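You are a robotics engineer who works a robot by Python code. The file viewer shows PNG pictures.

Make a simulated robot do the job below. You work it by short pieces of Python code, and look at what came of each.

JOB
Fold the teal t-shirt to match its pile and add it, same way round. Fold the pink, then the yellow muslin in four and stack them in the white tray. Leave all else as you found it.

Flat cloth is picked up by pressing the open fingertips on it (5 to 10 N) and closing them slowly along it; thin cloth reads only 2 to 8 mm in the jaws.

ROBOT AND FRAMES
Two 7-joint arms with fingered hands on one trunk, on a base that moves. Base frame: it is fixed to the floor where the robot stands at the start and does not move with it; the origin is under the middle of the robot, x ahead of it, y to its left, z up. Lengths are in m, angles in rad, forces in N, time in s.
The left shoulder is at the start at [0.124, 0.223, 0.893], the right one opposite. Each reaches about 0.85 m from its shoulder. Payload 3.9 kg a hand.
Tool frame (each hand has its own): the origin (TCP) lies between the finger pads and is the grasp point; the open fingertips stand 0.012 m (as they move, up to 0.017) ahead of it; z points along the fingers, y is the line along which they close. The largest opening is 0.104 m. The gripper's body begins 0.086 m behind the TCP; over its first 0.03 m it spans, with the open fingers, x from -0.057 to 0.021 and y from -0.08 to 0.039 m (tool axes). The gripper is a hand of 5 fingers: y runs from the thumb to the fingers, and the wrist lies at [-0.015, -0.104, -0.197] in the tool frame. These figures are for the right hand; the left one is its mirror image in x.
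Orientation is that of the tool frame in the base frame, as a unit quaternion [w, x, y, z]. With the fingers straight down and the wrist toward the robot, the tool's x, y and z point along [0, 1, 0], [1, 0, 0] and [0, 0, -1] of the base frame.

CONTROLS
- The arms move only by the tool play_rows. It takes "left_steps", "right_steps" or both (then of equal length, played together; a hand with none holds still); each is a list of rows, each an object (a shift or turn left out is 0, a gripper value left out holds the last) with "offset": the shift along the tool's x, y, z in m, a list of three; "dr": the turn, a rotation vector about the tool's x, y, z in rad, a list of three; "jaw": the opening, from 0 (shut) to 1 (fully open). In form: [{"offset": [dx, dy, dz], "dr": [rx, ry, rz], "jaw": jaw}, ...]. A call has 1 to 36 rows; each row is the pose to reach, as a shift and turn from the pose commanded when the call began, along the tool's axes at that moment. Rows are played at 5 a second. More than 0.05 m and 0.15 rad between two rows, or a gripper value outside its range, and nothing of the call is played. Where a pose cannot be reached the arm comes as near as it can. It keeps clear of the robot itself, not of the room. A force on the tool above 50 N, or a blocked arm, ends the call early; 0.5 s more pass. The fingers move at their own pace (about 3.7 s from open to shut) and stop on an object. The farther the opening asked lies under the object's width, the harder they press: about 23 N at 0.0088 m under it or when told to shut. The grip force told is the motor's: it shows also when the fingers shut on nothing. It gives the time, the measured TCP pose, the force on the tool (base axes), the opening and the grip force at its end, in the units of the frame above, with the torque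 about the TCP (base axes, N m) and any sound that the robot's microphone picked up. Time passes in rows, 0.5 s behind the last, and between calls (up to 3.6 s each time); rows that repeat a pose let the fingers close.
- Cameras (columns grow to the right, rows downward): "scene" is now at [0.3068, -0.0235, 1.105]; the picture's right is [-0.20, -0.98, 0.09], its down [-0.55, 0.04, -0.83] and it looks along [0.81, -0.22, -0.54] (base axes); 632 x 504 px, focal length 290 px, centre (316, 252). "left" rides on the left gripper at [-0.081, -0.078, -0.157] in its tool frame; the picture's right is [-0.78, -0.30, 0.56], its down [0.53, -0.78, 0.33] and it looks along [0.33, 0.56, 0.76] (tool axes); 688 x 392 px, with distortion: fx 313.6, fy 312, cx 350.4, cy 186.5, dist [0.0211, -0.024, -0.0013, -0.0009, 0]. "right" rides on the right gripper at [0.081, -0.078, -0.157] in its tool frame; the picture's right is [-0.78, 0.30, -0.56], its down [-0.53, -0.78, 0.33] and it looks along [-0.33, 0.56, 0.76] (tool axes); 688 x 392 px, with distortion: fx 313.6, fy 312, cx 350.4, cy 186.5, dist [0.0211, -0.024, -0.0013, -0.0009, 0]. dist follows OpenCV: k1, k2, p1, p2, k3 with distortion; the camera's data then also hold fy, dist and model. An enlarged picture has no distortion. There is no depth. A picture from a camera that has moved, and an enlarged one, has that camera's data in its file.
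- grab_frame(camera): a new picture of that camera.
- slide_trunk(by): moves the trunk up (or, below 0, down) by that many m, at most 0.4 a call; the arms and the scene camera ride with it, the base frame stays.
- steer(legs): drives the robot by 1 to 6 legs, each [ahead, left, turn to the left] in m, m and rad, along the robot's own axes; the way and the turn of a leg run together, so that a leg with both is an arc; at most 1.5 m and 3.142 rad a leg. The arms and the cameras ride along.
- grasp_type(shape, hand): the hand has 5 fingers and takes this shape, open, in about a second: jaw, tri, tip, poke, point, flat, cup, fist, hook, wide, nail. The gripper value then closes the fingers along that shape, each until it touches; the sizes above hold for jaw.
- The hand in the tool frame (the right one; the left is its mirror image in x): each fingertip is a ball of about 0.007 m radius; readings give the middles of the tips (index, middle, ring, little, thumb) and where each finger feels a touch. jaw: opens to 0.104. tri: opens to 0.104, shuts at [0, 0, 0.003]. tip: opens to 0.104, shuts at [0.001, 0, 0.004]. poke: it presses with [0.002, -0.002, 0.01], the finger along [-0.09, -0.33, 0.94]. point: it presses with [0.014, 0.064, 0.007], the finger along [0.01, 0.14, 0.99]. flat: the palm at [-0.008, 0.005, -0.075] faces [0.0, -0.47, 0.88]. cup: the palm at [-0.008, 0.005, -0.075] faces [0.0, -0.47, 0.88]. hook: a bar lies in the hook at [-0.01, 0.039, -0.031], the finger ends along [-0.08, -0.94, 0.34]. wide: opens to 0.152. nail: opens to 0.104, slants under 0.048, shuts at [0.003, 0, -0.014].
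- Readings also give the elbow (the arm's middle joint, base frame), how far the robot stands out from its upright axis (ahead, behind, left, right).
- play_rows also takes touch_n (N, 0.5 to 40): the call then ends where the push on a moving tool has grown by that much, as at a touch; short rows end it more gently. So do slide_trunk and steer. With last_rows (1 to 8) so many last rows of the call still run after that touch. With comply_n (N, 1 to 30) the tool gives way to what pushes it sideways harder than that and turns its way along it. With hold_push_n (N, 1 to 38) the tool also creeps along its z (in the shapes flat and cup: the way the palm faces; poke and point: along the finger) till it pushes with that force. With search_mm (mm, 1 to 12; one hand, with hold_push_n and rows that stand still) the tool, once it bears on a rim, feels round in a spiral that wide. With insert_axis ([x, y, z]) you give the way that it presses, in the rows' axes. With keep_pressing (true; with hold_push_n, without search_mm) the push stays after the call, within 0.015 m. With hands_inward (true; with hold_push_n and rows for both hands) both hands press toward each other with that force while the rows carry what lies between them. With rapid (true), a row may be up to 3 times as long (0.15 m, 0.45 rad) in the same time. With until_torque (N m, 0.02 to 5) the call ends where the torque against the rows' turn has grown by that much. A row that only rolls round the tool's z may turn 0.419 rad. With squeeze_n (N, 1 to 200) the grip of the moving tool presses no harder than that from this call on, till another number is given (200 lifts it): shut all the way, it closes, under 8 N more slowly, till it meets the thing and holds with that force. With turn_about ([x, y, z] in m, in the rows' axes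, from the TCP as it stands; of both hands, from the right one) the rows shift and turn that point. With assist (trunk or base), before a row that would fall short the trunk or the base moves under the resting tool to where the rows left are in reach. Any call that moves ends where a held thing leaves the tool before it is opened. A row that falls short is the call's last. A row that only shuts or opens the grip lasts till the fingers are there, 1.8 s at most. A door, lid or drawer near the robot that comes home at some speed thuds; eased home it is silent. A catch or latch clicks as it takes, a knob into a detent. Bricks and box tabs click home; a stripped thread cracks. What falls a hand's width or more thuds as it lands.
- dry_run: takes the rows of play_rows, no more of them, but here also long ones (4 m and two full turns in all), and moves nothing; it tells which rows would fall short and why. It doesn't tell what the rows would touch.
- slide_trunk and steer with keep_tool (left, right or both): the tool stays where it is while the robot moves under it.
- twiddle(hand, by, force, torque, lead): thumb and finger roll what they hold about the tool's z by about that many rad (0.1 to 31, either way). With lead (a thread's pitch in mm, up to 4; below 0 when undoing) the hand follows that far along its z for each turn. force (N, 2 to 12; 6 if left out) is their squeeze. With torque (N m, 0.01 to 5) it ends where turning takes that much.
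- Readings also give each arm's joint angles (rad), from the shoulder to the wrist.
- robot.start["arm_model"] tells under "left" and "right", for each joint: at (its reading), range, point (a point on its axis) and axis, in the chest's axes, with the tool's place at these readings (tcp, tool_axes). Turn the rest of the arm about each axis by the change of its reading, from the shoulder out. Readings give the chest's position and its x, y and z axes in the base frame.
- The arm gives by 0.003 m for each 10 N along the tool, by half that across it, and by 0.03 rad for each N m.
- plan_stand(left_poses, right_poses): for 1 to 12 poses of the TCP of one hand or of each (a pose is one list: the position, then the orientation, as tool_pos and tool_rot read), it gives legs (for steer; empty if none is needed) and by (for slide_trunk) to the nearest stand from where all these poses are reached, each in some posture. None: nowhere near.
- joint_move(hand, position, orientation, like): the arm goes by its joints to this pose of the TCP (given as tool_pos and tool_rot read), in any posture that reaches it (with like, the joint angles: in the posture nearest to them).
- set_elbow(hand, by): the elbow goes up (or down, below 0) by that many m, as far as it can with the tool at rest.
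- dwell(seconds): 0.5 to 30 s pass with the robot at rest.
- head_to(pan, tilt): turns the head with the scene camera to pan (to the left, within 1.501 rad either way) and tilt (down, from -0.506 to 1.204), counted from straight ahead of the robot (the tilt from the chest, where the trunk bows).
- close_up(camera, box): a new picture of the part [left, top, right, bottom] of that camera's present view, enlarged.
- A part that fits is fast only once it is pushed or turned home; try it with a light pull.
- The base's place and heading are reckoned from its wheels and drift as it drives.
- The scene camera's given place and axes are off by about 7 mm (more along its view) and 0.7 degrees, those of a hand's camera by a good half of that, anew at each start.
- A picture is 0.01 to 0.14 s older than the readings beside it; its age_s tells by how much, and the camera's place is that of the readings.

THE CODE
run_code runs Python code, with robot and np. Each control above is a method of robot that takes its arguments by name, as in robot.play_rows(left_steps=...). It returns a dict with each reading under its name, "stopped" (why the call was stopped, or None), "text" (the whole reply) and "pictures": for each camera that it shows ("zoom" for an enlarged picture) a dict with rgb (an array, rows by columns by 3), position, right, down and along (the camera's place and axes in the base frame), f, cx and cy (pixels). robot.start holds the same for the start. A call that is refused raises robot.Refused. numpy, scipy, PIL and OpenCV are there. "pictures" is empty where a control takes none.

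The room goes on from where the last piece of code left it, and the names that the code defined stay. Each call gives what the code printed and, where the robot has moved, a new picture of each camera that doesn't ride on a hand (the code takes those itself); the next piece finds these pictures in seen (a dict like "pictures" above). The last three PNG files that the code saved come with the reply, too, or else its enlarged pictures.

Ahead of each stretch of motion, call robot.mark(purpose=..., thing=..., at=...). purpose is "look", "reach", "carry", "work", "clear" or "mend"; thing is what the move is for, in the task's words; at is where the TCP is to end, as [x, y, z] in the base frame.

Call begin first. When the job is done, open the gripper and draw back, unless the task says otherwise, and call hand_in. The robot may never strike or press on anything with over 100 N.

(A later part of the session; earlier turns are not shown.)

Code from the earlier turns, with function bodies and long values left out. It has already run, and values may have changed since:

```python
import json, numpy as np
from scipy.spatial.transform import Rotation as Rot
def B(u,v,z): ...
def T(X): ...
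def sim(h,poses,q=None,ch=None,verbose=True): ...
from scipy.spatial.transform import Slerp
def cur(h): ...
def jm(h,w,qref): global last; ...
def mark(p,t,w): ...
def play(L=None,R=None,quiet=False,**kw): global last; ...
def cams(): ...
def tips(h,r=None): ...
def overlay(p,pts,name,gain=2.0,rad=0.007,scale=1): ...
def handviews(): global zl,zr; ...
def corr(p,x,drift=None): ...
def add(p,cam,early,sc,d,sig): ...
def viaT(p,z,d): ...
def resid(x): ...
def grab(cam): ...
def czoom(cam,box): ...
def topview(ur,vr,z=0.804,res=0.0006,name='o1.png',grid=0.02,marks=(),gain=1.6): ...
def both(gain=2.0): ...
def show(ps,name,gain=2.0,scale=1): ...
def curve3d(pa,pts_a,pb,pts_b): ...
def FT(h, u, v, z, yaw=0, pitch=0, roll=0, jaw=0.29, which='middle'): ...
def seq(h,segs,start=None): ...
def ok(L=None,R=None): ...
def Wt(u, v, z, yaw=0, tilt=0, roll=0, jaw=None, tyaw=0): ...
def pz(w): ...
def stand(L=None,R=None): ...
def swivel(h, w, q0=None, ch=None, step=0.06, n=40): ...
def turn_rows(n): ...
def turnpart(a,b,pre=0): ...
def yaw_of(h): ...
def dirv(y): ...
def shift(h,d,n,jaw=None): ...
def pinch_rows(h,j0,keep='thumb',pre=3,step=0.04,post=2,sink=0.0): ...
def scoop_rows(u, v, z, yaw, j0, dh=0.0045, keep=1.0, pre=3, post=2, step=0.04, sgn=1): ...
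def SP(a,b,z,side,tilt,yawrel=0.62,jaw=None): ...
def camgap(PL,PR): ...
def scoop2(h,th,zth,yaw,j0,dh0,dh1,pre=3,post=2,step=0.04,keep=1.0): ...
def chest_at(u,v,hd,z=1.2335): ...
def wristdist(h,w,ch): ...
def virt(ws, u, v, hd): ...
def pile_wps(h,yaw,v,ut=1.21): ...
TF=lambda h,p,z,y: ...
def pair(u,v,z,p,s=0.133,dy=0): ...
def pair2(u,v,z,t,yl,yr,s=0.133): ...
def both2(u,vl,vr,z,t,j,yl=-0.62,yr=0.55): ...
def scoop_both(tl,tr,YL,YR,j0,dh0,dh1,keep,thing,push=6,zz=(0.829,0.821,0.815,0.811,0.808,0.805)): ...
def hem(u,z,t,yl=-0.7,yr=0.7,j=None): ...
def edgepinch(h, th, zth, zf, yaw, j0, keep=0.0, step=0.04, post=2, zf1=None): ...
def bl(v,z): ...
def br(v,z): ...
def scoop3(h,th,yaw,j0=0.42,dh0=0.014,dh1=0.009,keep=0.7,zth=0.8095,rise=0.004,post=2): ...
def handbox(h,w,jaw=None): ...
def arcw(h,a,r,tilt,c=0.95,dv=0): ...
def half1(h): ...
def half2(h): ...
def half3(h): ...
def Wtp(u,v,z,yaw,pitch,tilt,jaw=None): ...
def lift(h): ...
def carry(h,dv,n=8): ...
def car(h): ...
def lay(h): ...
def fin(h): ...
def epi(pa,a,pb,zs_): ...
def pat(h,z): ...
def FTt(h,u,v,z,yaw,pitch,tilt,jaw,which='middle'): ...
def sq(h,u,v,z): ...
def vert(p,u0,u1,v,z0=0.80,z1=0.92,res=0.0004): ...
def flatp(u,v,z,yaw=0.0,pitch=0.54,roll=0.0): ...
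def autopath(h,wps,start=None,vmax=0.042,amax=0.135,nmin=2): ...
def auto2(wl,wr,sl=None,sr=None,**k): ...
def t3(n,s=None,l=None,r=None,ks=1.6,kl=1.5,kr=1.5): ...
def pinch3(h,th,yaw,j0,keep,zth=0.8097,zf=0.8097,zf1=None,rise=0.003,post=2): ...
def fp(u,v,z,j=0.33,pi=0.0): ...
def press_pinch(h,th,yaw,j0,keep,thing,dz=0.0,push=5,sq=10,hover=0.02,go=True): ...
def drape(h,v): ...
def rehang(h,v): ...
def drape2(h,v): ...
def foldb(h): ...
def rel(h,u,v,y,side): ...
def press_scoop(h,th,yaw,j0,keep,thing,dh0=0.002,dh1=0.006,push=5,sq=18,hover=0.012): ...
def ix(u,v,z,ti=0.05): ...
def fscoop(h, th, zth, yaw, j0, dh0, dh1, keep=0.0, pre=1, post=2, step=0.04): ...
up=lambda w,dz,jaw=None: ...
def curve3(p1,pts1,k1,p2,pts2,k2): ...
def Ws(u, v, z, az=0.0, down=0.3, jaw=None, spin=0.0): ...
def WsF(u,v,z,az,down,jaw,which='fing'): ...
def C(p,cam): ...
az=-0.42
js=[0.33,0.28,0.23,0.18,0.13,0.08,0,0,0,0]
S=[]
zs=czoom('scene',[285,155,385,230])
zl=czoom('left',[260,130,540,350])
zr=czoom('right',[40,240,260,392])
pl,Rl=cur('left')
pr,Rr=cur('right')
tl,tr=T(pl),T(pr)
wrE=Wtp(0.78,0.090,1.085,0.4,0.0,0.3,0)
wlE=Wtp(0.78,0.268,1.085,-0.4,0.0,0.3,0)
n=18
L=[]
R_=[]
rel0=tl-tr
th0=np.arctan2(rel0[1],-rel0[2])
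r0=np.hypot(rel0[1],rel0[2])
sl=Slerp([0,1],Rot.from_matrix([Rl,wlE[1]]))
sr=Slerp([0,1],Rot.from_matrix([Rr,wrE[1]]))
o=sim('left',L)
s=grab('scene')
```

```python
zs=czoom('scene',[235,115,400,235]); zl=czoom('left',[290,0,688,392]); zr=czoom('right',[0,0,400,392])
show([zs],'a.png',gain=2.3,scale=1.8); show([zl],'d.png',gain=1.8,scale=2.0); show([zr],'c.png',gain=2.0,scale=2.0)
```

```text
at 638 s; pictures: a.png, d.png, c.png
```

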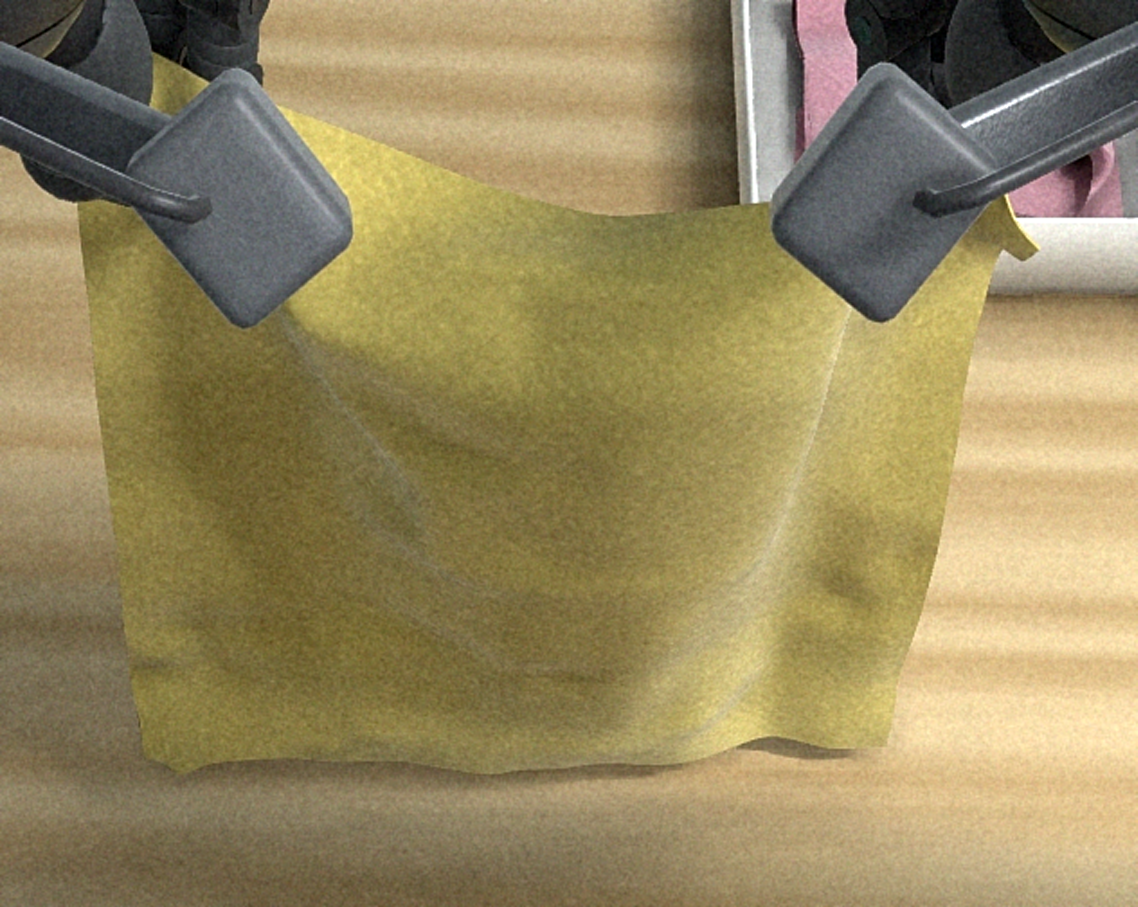

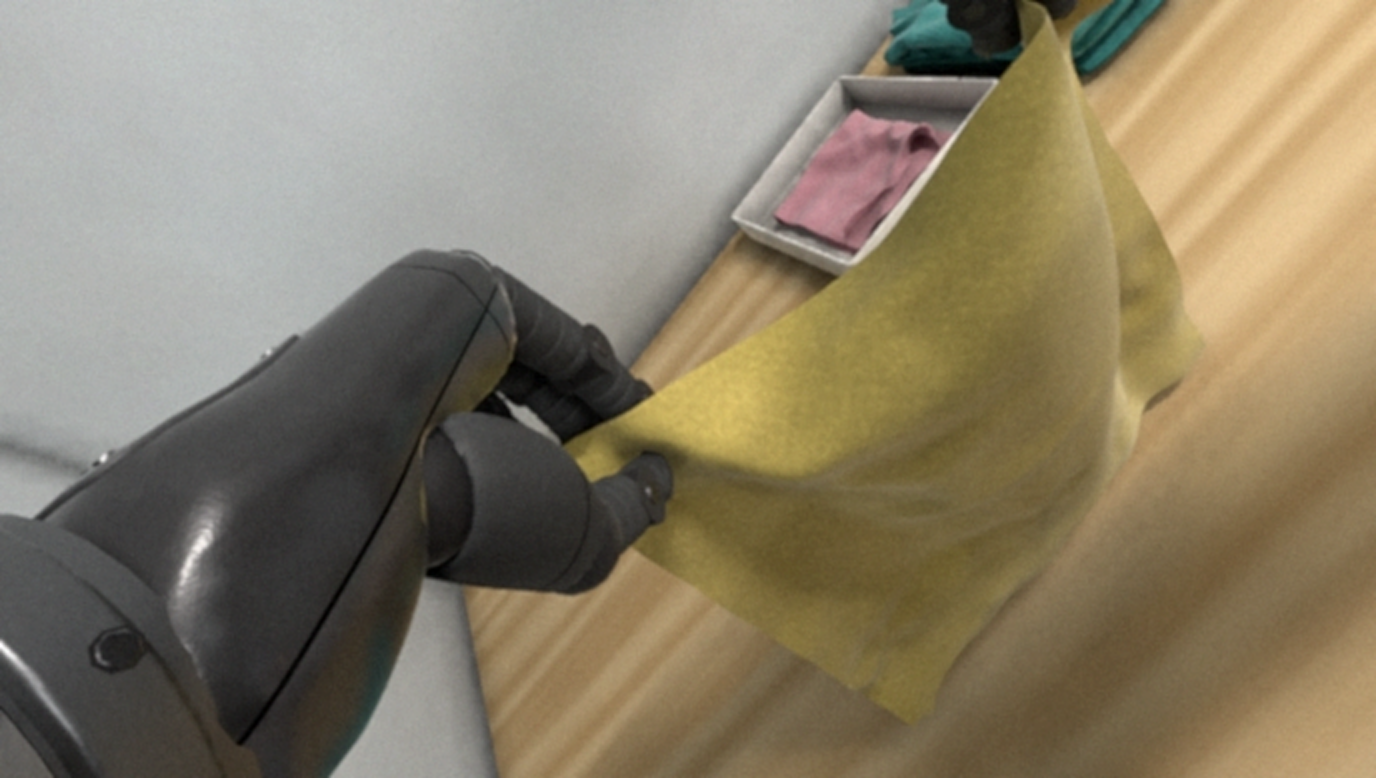

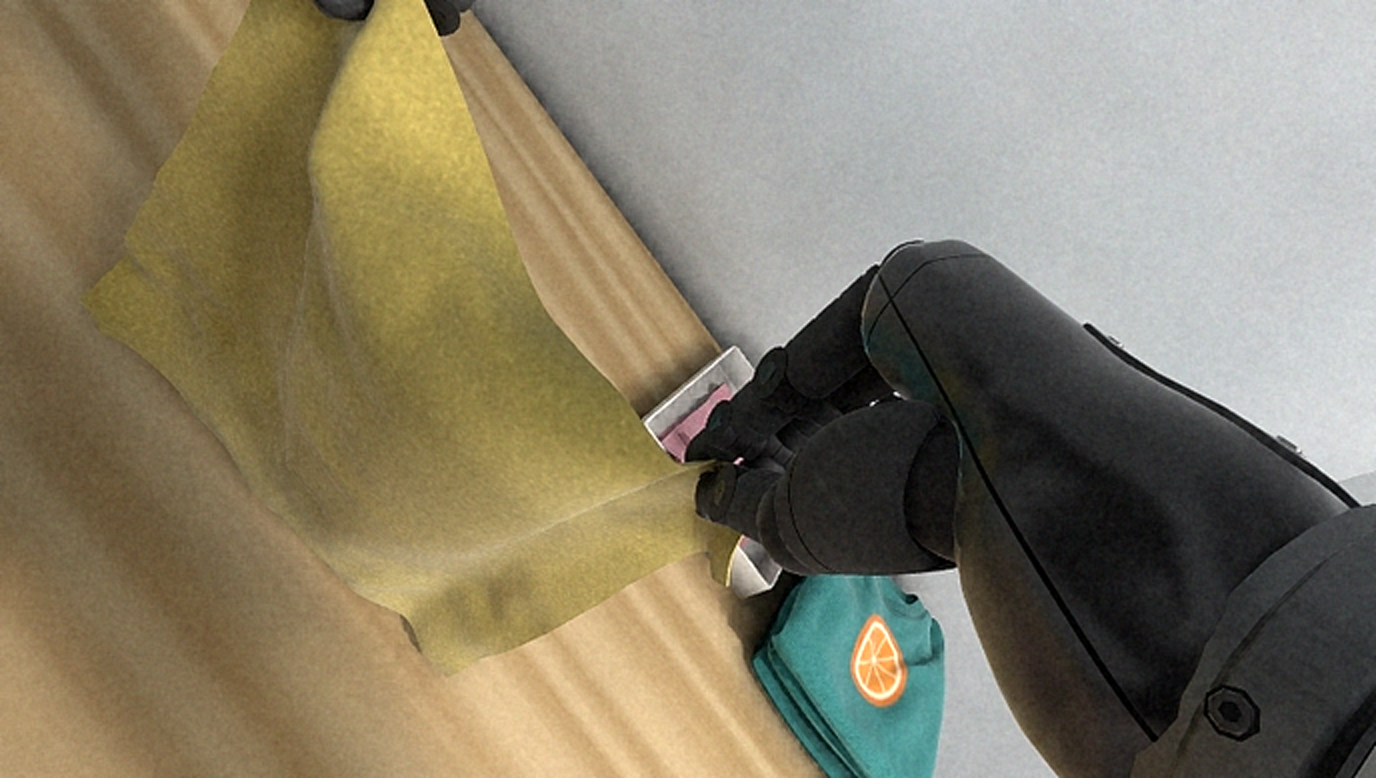

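```python
k=dict(ks=1.8,kl=2.0,kr=2.0)
a=t3('low left',s=(146,757),l=(912,724),r=(82,298),**k); b=t3('low right',s=(888,746),l=(1205,346),r=(445,676),**k); print(np.linalg.norm(a-b))
t3('B tip',s=(1025,260),r=(716,583),**k)
top=[(290,108),(400,150),(500,190),(610,215),(700,209),(768,202)]
curve3(zs,top,1.8,zr,[(425,0),(440,40),(470,120),(500,200),(525,265),(550,312),(600,370),(645,425),(685,462)],2.0)
print('bottom')
curve3(zs,[(185,771),(300,759),(490,774),(690,762),(760,738),(830,748)],1.8,zl,[(912,724),(935,705),(945,670),(1000,605),(1060,545),(1110,475),(1140,425),(1148,400),(1190,375),(1205,346)],2.0)
print(T(tips('left'))[[0,1,4]],T(tips('right'))[[0,1,4]])
```

```text
low left [0.7617 0.3139 0.8618] [0.0005, 0.0013, 0.0013]
low right [0.7924 0.0614 0.8141] [0.001, 0.002, 0.0026]
0.25875776102711334
B tip [0.743  0.0764 1.0898] [0.0007, 0.0007]
(290, 108) [678. 456.] [0.3868 0.1822 1.4355] 0.0002
(400, 150) [463. 102.] [0.763  0.2142 1.1046] 0.0
(500, 190) [503. 208.] [0.7695 0.1927 1.0874] 0.0
(610, 215) [530. 275.] [0.7504 0.1683 1.0977] 0.0
(700, 209) [522. 258.] [0.6988 0.1541 1.1469] 0.0
(768, 202) [500. 199.] [0.6669 0.1463 1.178 ] 0.0
bottom
(185, 771) [931. 708.] [0.7681 0.3052 0.8428] 0.0001
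(300, 759) [968. 642.] [0.779  0.2677 0.8325] 0.0003
(490, 774) [1050.  555.] [0.7852 0.203  0.8113] 0.0
(690, 762) [1124.  452.] [0.7947 0.1309 0.8027] 0.0001
(760, 738) [1145.  408.] [0.7956 0.1069 0.8164] 0.0003
(830, 748) [1190.  375.] [0.7877 0.083  0.8219] 0.0001
[[0.7872 0.2584 1.0831]
 [0.7915 0.2756 1.0843]
 [0.7792 0.2673 1.0843]] [[0.7833 0.097  1.081 ]
 [0.7864 0.0809 1.0817]
 [0.7774 0.0869 1.0808]]
at 638 s; pictures: none, as the robot has not moved
```

```python
wl=Wtp(0.745,0.283,1.092,-0.35,0.0,0.4,0); wr=Wtp(0.745,0.080,1.114,0.35,0.0,0.4,0)
L,R_=auto2([Wtp(0.772,0.274,1.092,-0.38,0,0.33,0),wl],[Wtp(0.772,0.086,1.108,0.38,0,0.33,0),wr],vmax=0.012); print(len(L),ok(L,R_),camgap(L,R_)); sim('left',L); sim('right',R_)
mark('work','yellow muslin',wl); r=play(L,R_)
zs=czoom('scene',[225,125,410,255]); zl=czoom('left',[290,0,688,392]); zr=czoom('right',[0,0,400,392])
show([zs],'a.png',gain=2.3,scale=1.8); show([zl],'d.png',gain=1.8,scale=2.0); show([zr],'c.png',gain=2.0,scale=2.0)
```

```text
6 True [[0.09  0.093 0.097 0.101 0.103 0.104]
 [0.181 0.186 0.192 0.198 0.202 0.204]]
left maxerr 0.0042 elbow max v 0.571 min z 1.050 wrist max v 0.333 end elbow [0.576 0.571 1.05 ] q [ 0.82  0.56 -0.76  2.49  0.37 -1.77  0.74]
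right maxerr 0.0025 elbow max v -0.254 min z 1.168 wrist max v 0.034 end elbow [ 0.586 -0.26   1.173] q [ 1.28  0.8  -1.15  2.49  0.6  -1.58  1.09]
t=639.7 stopped=None
 left uvz=[0.746  0.2825 1.0916] gap=0.0042 grip=12.0 F=[-0.2  0.3  0.3] elbow=[0.575 0.57  1.048]
 right uvz=[0.7442 0.0801 1.1143] gap=0.0000 grip=11.6 F=[ 0.  -0.2 -0.4] elbow=[ 0.589 -0.26   1.176]
 base uv=[0.3473 0.1867] hd=-0.008 out=[0.44, 0.33, 0.46, 0.52] chest=[0.319  0.1864 1.236 ]
  left joints allow a turn about the tool's z of: [4.363, -0.349]
  right joints allow a turn about the tool's z of: [1.396, -4.363]
  stops so far: 1
at 640 s; pictures: scene, a.png, d.png, c.png
```

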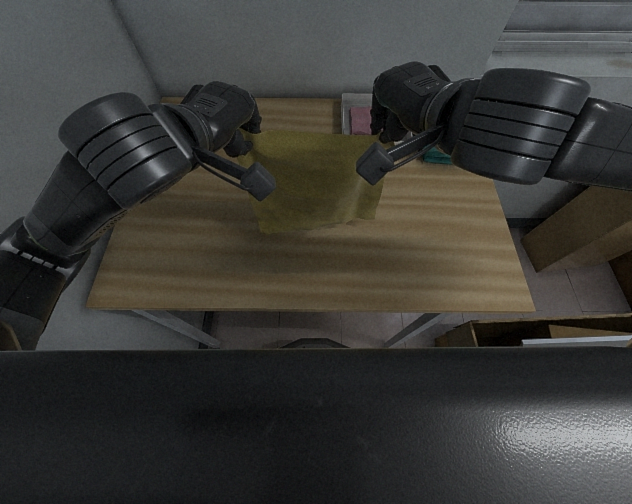

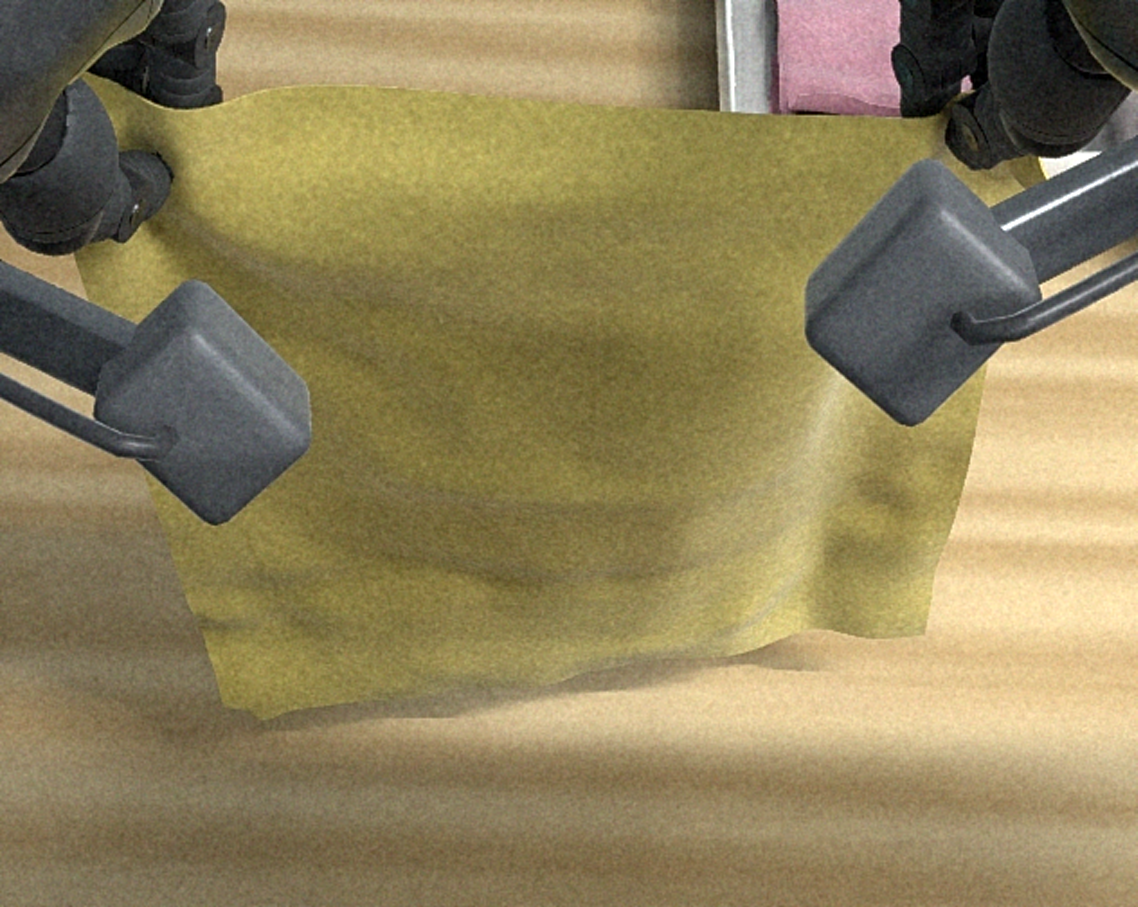

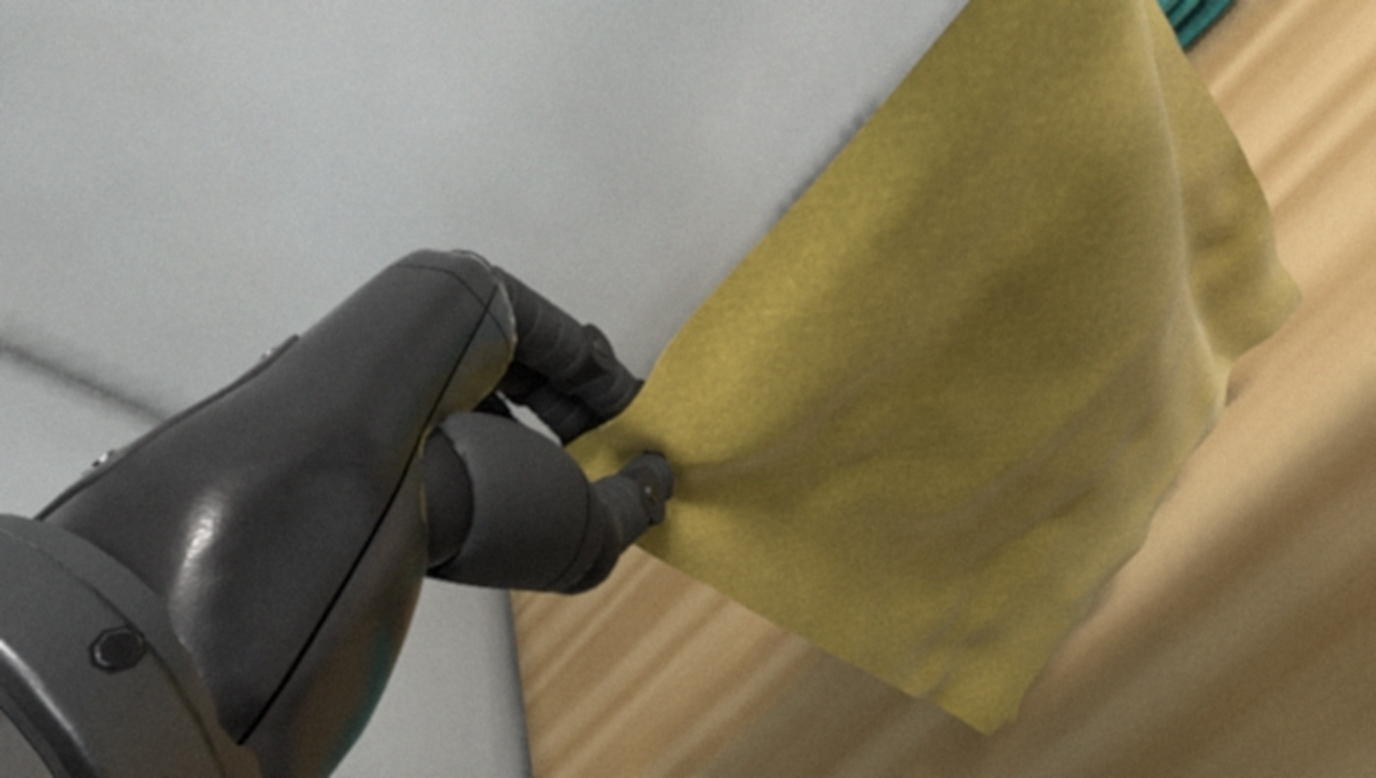

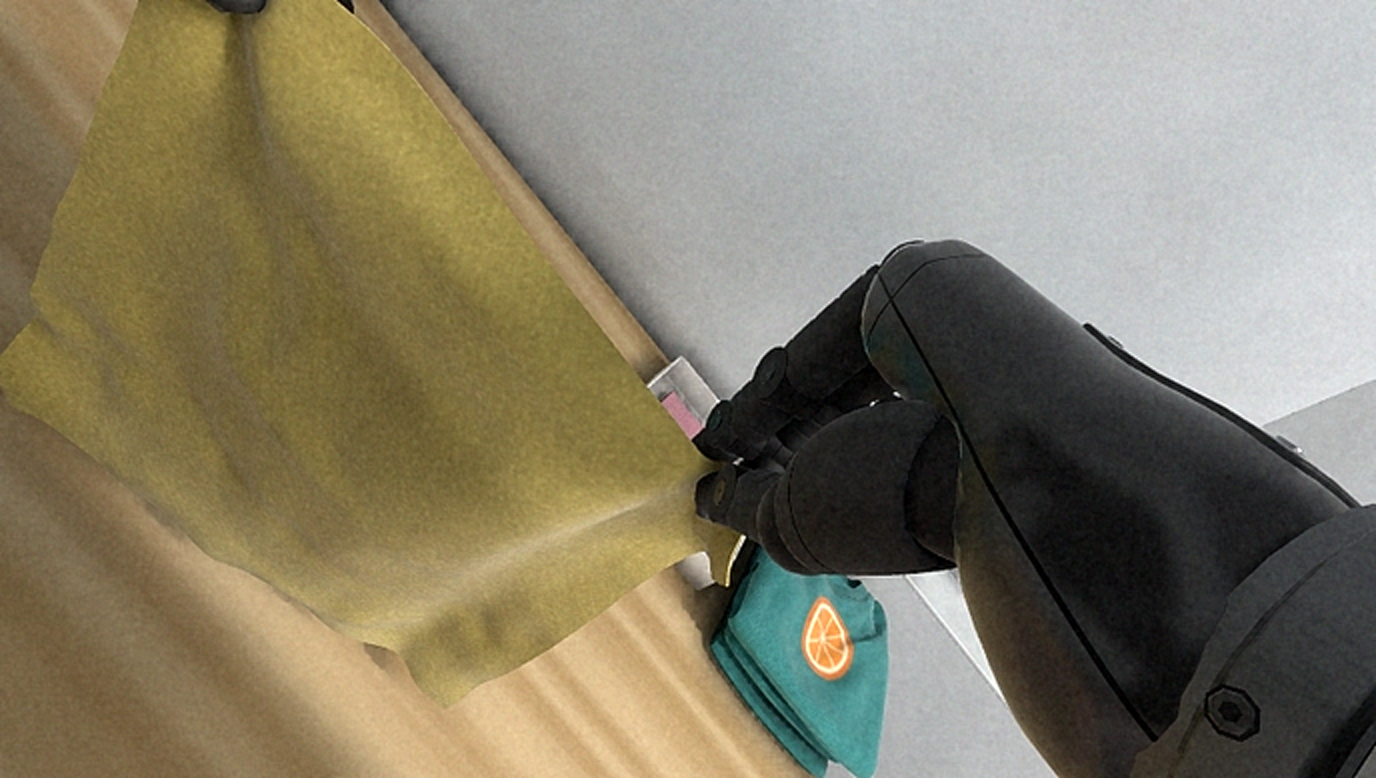

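```python
a=t3('low left',s=(222,706),l=(988,733),**k); b=t3('low right',s=(924,635),l=(1301,295),r=(447,707),**k); print(np.linalg.norm(a-b))
curve3(zs,[(262,720),(350,702),(450,690),(550,682),(650,657),(740,652),(810,631),(870,638)],1.8,zl,[(988,733),(1016,718),(1025,690),(1070,630),(1140,548),(1165,490),(1220,420),(1230,365),(1285,330),(1301,295)],2.0)
print('right edge'); curve3(zs,[(985,370),(965,480),(940,560),(926,625)],1.8,zr,[(705,552),(650,582),(560,640),(490,680),(447,707)],2.0)
print('left edge'); curve3(zs,[(80,265),(150,485),(180,570),(205,640)],1.8,zl,[(638,545),(750,610),(850,665),(920,698),(988,733)],2.0)
```

```text
low left [0.7225 0.2971 0.875 ] [0.0012, 0.0012]
low right [0.771  0.0399 0.8416] [0.0012, 0.0029, 0.0018]
0.2638044064787883
(262, 720) [1013.  720.] [0.7263 0.2866 0.8582] 0.0004
(350, 702) [1047.  660.] [0.7331 0.2553 0.8586] 0.0001
(450, 690) [1097.  599.] [0.7345 0.2189 0.8639] 0.0
(550, 682) [1145.  536.] [0.7407 0.1826 0.8585] 0.0002
(650, 657) [1183.  467.] [0.7493 0.1462 0.8603] 0.0003
(740, 652) [1221.  415.] [0.7607 0.111  0.8448] 0.0002
(810, 631) [1229.  369.] [0.7807 0.0807 0.828 ] 0.0001
(870, 638) [1278.  334.] [0.7717 0.0594 0.8365] 0.0
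right edge
(985, 370) [598. 615.] [0.7414 0.0596 1.0252] 0.0
(965, 480) [540. 651.] [0.7762 0.0413 0.9288] 0.0001
(940, 560) [490. 680.] [0.7669 0.0443 0.8952] 0.0001
(926, 625) [458. 700.] [0.7802 0.036  0.832 ] 0.0001
left edge
(80, 265) [655. 555.] [0.7401 0.3032 1.0705] 0.0001
(150, 485) [821. 649.] [0.7254 0.2987 0.9974] 0.0002
(180, 570) [886. 682.] [0.7239 0.2976 0.9565] 0.0001
(205, 640) [938. 707.] [0.7266 0.298  0.9117] 0.0001
at 640 s; pictures: none, as the robot has not moved
```

```python
prof=[(0.755,-0.028),(0.785,-0.052),(0.825,-0.082),(0.875,-0.125),(0.915,-0.162),(0.945,-0.187)]
wl=[Wtp(u,0.2825,1.092+dz,-0.35,0,0.4,0) for u,dz in prof]; wr=[Wtp(u+0.014*min(1,-dz/0.18),0.0805,1.114+dz-0.008*min(1,-dz/0.18),0.35,0,0.4,0) for u,dz in prof]
L,R_=auto2(wl,wr,vmax=0.024); print(len(L),camgap(L,R_).min(1)); sim('left',L); sim('right',R_)
if ok(L,R_):
    mark('work','yellow muslin',wl[-1]); r=play(L,R_)
zs=topview((0.68,1.02),(-0.02,0.36),0.806,res=0.0004); both(1.8)
```

```text
19 [0.102 0.203]
left maxerr 0.0004 elbow max v 0.581 min z 1.013 wrist max v 0.333 end elbow [0.563 0.538 1.014] q [ 0.71  0.45 -0.88  1.59  0.18 -0.89  0.58]
right maxerr 0.0003 elbow max v -0.200 min z 1.097 wrist max v 0.031 end elbow [ 0.603 -0.2    1.097] q [ 1.05  0.58 -1.34  1.55  0.27 -0.79  0.94]
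t=645.1 stopped=None
 left uvz=[0.9439 0.2838 0.906 ] gap=0.0042 grip=12.4 F=[-0.5  0.3  0.4] elbow=[0.561 0.541 1.013]
 right uvz=[0.96   0.0813 0.9201] gap=0.0000 grip=12.0 F=[-0.2 -0.  -0.5] elbow=[ 0.604 -0.202  1.097]
 base uv=[0.3473 0.1867] hd=-0.008 out=[0.65, 0.33, 0.44, 0.46] chest=[0.3202 0.1867 1.2358]
  left joints allow a turn about the tool's z of: [3.142, -2.094]
  right joints allow a turn about the tool's z of: [2.793, -0.524]
  stops so far: 1
at 645 s; pictures: scene, o1.png, b.png
```

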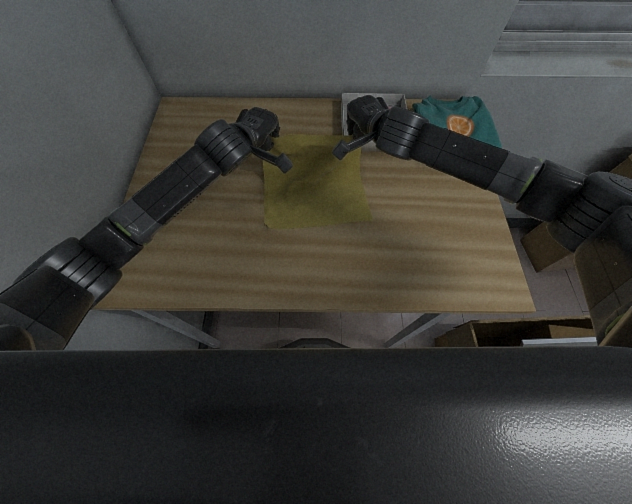

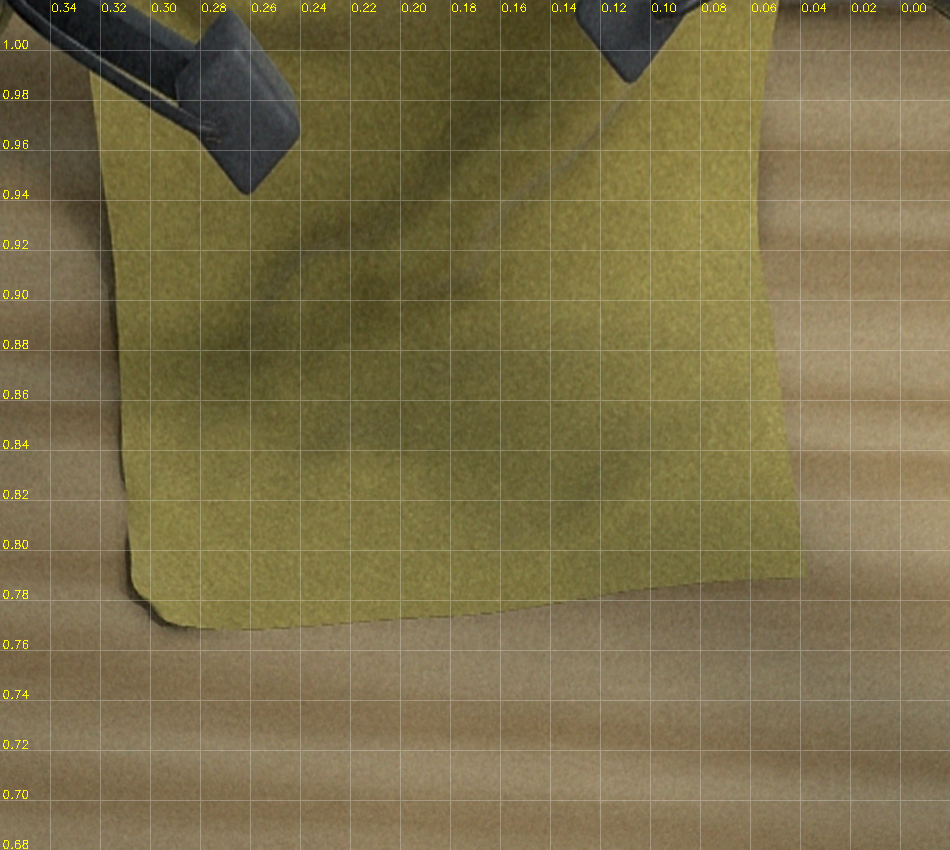

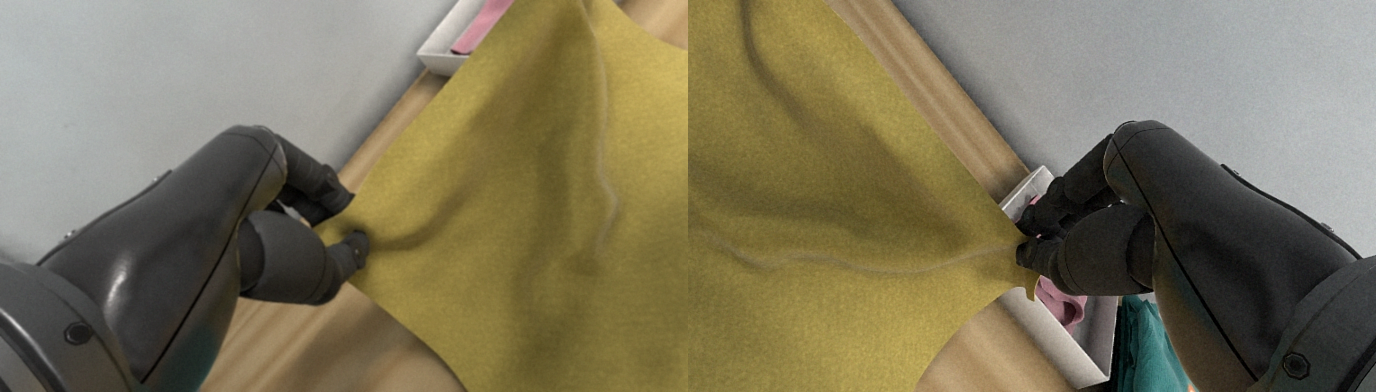

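```python
z3=czoom('scene',[252,208,290,238]); show([z3],'a.png',gain=2.3,scale=1.2)
wl=[Wtp(0.90,0.287,0.905,-0.33,0,0.42,0),Wtp(0.85,0.289,0.884,-0.31,0,0.46,0),Wtp(0.812,0.288,0.852,-0.3,0,0.5,0),Wtp(0.793,0.287,0.825,-0.3,0,0.52,0)]
wr=[Wtp(0.912,0.084,0.920,0.37,0,0.42,0),Wtp(0.856,0.085,0.895,0.39,0,0.46,0),Wtp(0.814,0.084,0.857,0.4,0,0.5,0),Wtp(0.793,0.083,0.825,0.4,0,0.52,0)]
L,R_=auto2(wl,wr,vmax=0.022); print(len(L),camgap(L,R_).min(1),ok(L,R_)); o=sim('left',L); sim('right',R_); print(np.array([x[1] for x in o])[::3]); print(handbox('left',L[-1])[:,2].min(),handbox('right',R_[-1])[:,2].min())
```

```text
15 [0.103 0.204] True
left maxerr 0.0003 elbow max v 0.571 min z 0.953 wrist max v 0.336 end elbow [0.421 0.567 0.953] q [ 0.17  0.55 -0.86  1.94 -0.46 -0.84  0.93]
right maxerr 0.0003 elbow max v -0.203 min z 1.026 wrist max v 0.032 end elbow [ 0.501 -0.242  1.026] q [ 0.6   0.73 -1.39  1.93 -0.45 -0.93  1.28]
[[0.5583 0.5433 1.0105]
 [0.5397 0.5536 1.0013]
 [0.5029 0.5662 0.9844]
 [0.4585 0.5708 0.9664]
 [0.4308 0.569  0.9567]]
0.8688714081739883 0.8669852747546235
at 645 s; pictures: scene, a.png
```

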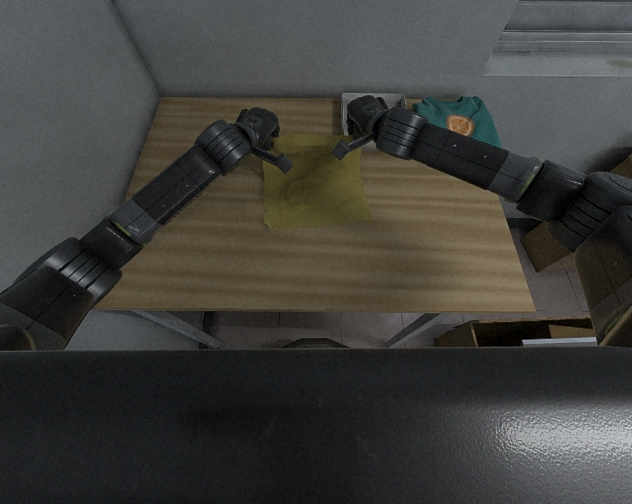

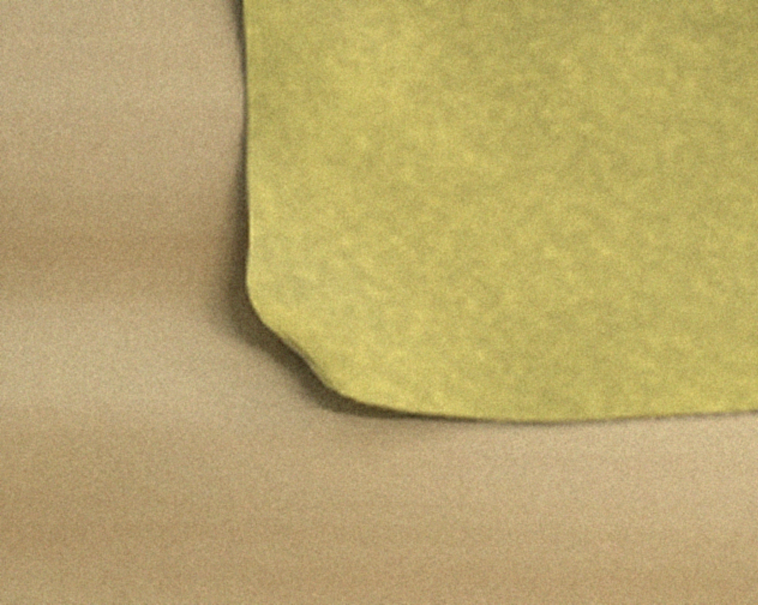

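```python
mark('work','yellow muslin',wl[-1]); r=play(L,R_)
zs=topview((0.70,0.98),(-0.02,0.36),0.808,res=0.0004)
zl=czoom('left',[250,100,688,392]); zr=czoom('right',[0,100,440,392]); show([zl],'d.png',gain=1.8,scale=1.6); show([zr],'c.png',gain=1.8,scale=1.6)
```

```text
t=649.4 stopped=None
 left uvz=[0.7935 0.2866 0.8253] gap=0.0042 grip=11.4 F=[-0.3  0.2  0.4] elbow=[0.424 0.568 0.955]
 right uvz=[0.7934 0.0816 0.8235] gap=0.0000 grip=11.8 F=[-0.2 -0.  -0.2] elbow=[ 0.503 -0.243  1.026]
 base uv=[0.3473 0.1867] hd=-0.008 out=[0.48, 0.34, 0.46, 0.5] chest=[0.3183 0.1866 1.2352]
  left joints allow a turn about the tool's z of: [1.571, -1.222]
  right joints allow a turn about the tool's z of: [2.269, -1.396]
  stops so far: 1
at 650 s; pictures: scene, o1.png, d.png, c.png
```

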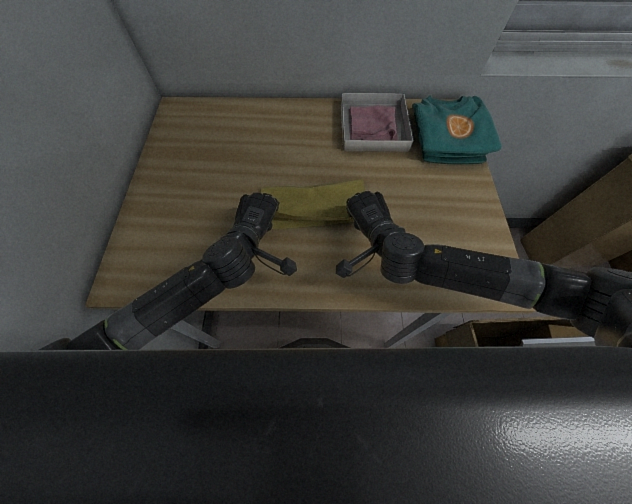

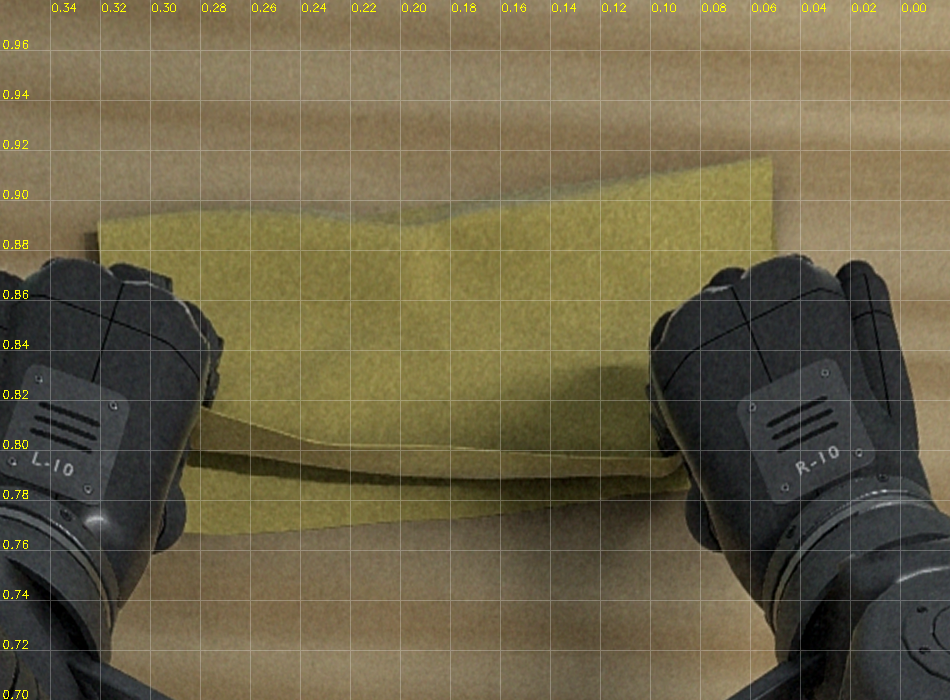

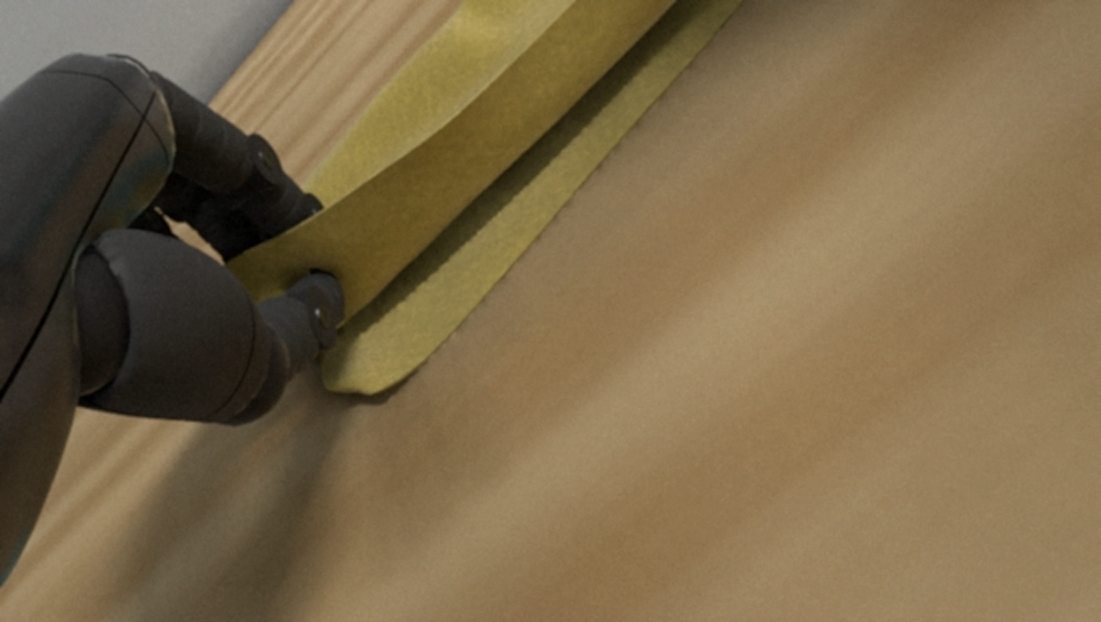

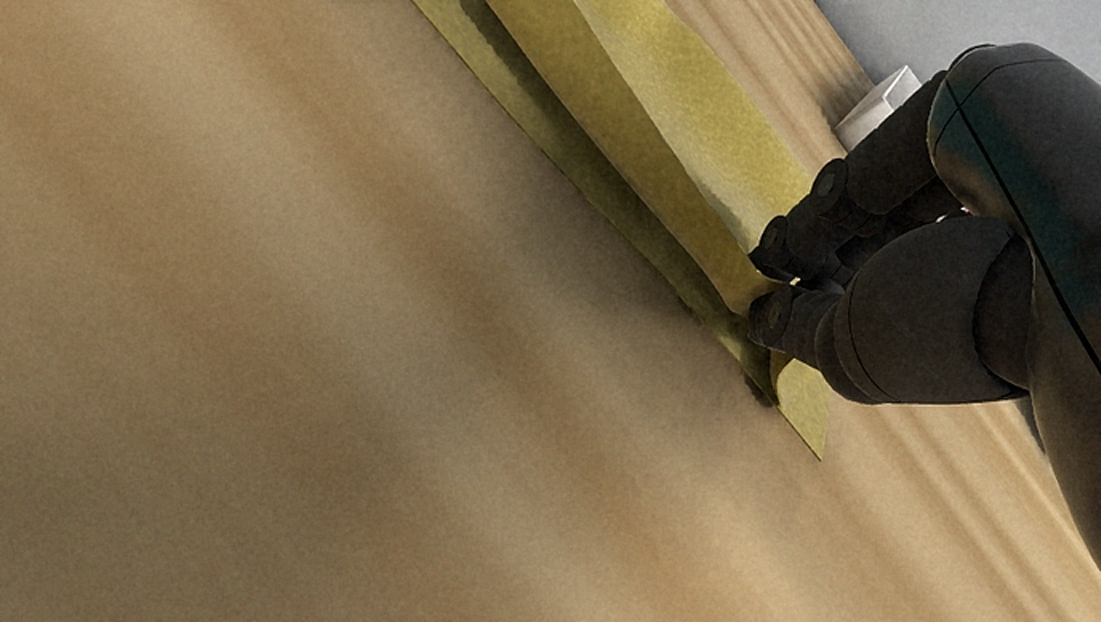

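```python
print(T(tips('left'))[[0,1,4]],T(tips('right'))[[0,1,4]])
def rel(h,yaw):
    m=T(tips(h))[1]; out=[]
    for du,z,tl,j in ((0,0.8265,0.46,0.12),(0,0.8265,0.38,0.19),(-0.002,0.8255,0.30,0.26),(-0.007,0.824,0.22,0.32),(-0.016,0.823,0.18,0.36),(-0.028,0.8235,0.18,0.38),(-0.040,0.830,0.18,0.38),(-0.050,0.848,0.18,0.38),(-0.056,0.872,0.18,0.38)):
        out.append(FTt(h,m[0]+du,m[1],z,yaw,0,tl,j))
    return out
L=rel('left',-0.3); R_=rel('right',0.4)
for h,S in (('left',L),('right',R_)): print(np.array([T(w[0]+w[1]@np.array([0,-0.008-0.052*w[2],0.003])) for w in S]))
print(ok(L,R_),camgap(L,R_).min(1)); sim('left',L); sim('right',R_)
zr=czoom('right',[260,230,400,340]); show([zr],'c.png',gain=2.2,scale=1.4)
```

```text
[[0.8013 0.2776 0.8256]
 [0.8037 0.2952 0.8269]
 [0.7925 0.2858 0.8246]] [[0.7963 0.0887 0.8195]
 [0.7996 0.0729 0.8213]
 [0.7911 0.0789 0.8185]]
[[0.7769 0.2931 0.8143]
 [0.7696 0.2953 0.8139]
 [0.76   0.2974 0.8137]
 [0.7484 0.2993 0.8142]
 [0.7352 0.3005 0.8144]
 [0.7212 0.3011 0.8146]
 [0.7092 0.3011 0.8211]
 [0.6992 0.3011 0.8391]
 [0.6932 0.3011 0.8631]]
[[0.7728 0.072  0.8143]
 [0.7657 0.0692 0.814 ]
 [0.7564 0.0664 0.8138]
 [0.7449 0.0639 0.8144]
 [0.7318 0.0623 0.8146]
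 [0.7179 0.0615 0.8147]
 [0.7059 0.0615 0.8212]
 [0.6959 0.0615 0.8392]
 [0.6899 0.0615 0.8632]]
True [0.11  0.211]
left maxerr 0.0002 elbow max v 0.597 min z 0.958 wrist max v 0.338 end elbow [0.447 0.597 0.98 ] q [ 0.29  0.66 -0.88  2.26  0.05 -1.3   0.79]
right maxerr 0.0002 elbow max v -0.248 min z 1.033 wrist max v 0.023 end elbow [ 0.512 -0.274  1.074] q [ 0.77  0.87 -1.42  2.26  0.13 -1.16  1.12]
at 650 s; pictures: scene, c.png
```

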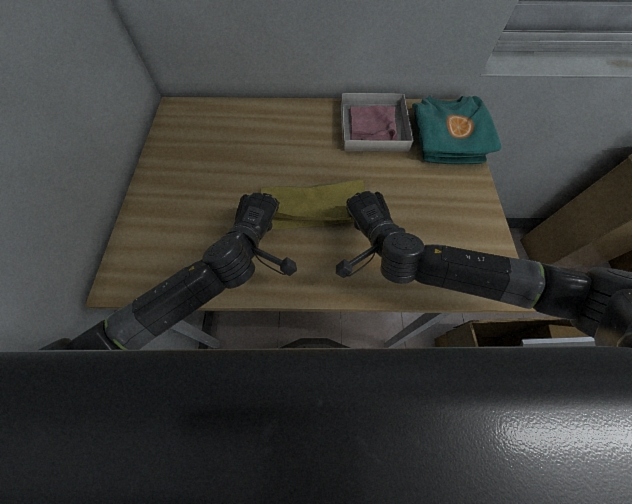

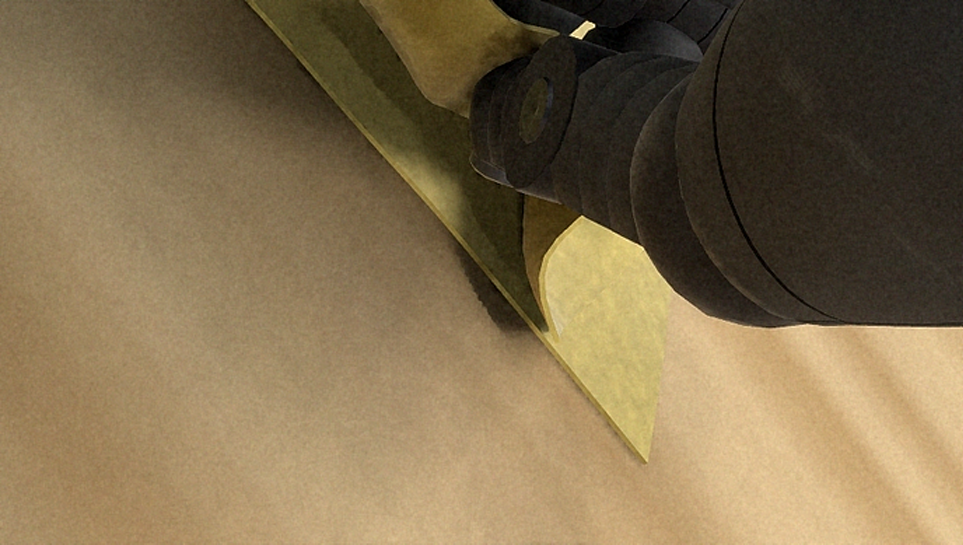

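```python
m=T(tips('left'))[1]
L=L[:6]+[FTt('left',m[0]+du,m[1]-dv,z,yw,0,tl,0.38) for du,dv,z,yw,tl in ((-0.039,0,0.831,-0.28,0.21),(-0.045,0.003,0.850,-0.24,0.26),(-0.046,0.006,0.875,-0.2,0.3))]
sim('left',L)
if ok(L,R_):
    mark('clear','yellow muslin',L[-1]); r=play(L,R_)
zs=topview((0.70,0.98),(-0.02,0.36),0.808,res=0.0004)
zl=czoom('left',[250,0,688,392]); zr=czoom('right',[0,0,440,392]); show([zl],'d.png',gain=1.8,scale=1.8); show([zr],'c.png',gain=1.8,scale=1.8)
```

```text
left maxerr 0.0000 elbow max v 0.589 min z 0.958 wrist max v 0.338 end elbow [0.431 0.577 0.961] q [ 0.22  0.58 -0.89  2.23 -0.2  -1.28  0.88]
t=651.8 stopped=None
 left uvz=[0.7288 0.284  0.8702] gap=0.0402 grip=0.1 F=[-0.5 -0.   0. ] elbow=[0.428 0.576 0.962]
 right uvz=[0.714  0.0709 0.8708] gap=0.0378 grip=0.0 F=[ 0.1 -0.2 -0.8] elbow=[ 0.512 -0.275  1.073]
 base uv=[0.3473 0.1867] hd=-0.008 out=[0.44, 0.34, 0.47, 0.53] chest=[0.3179 0.1863 1.236 ]
  left joints allow a turn about the tool's z of: [5.236, -1.396]
  right joints allow a turn about the tool's z of: [1.047, -4.712]
  stops so far: 1
at 652 s; pictures: scene, o1.png, d.png, c.png
```

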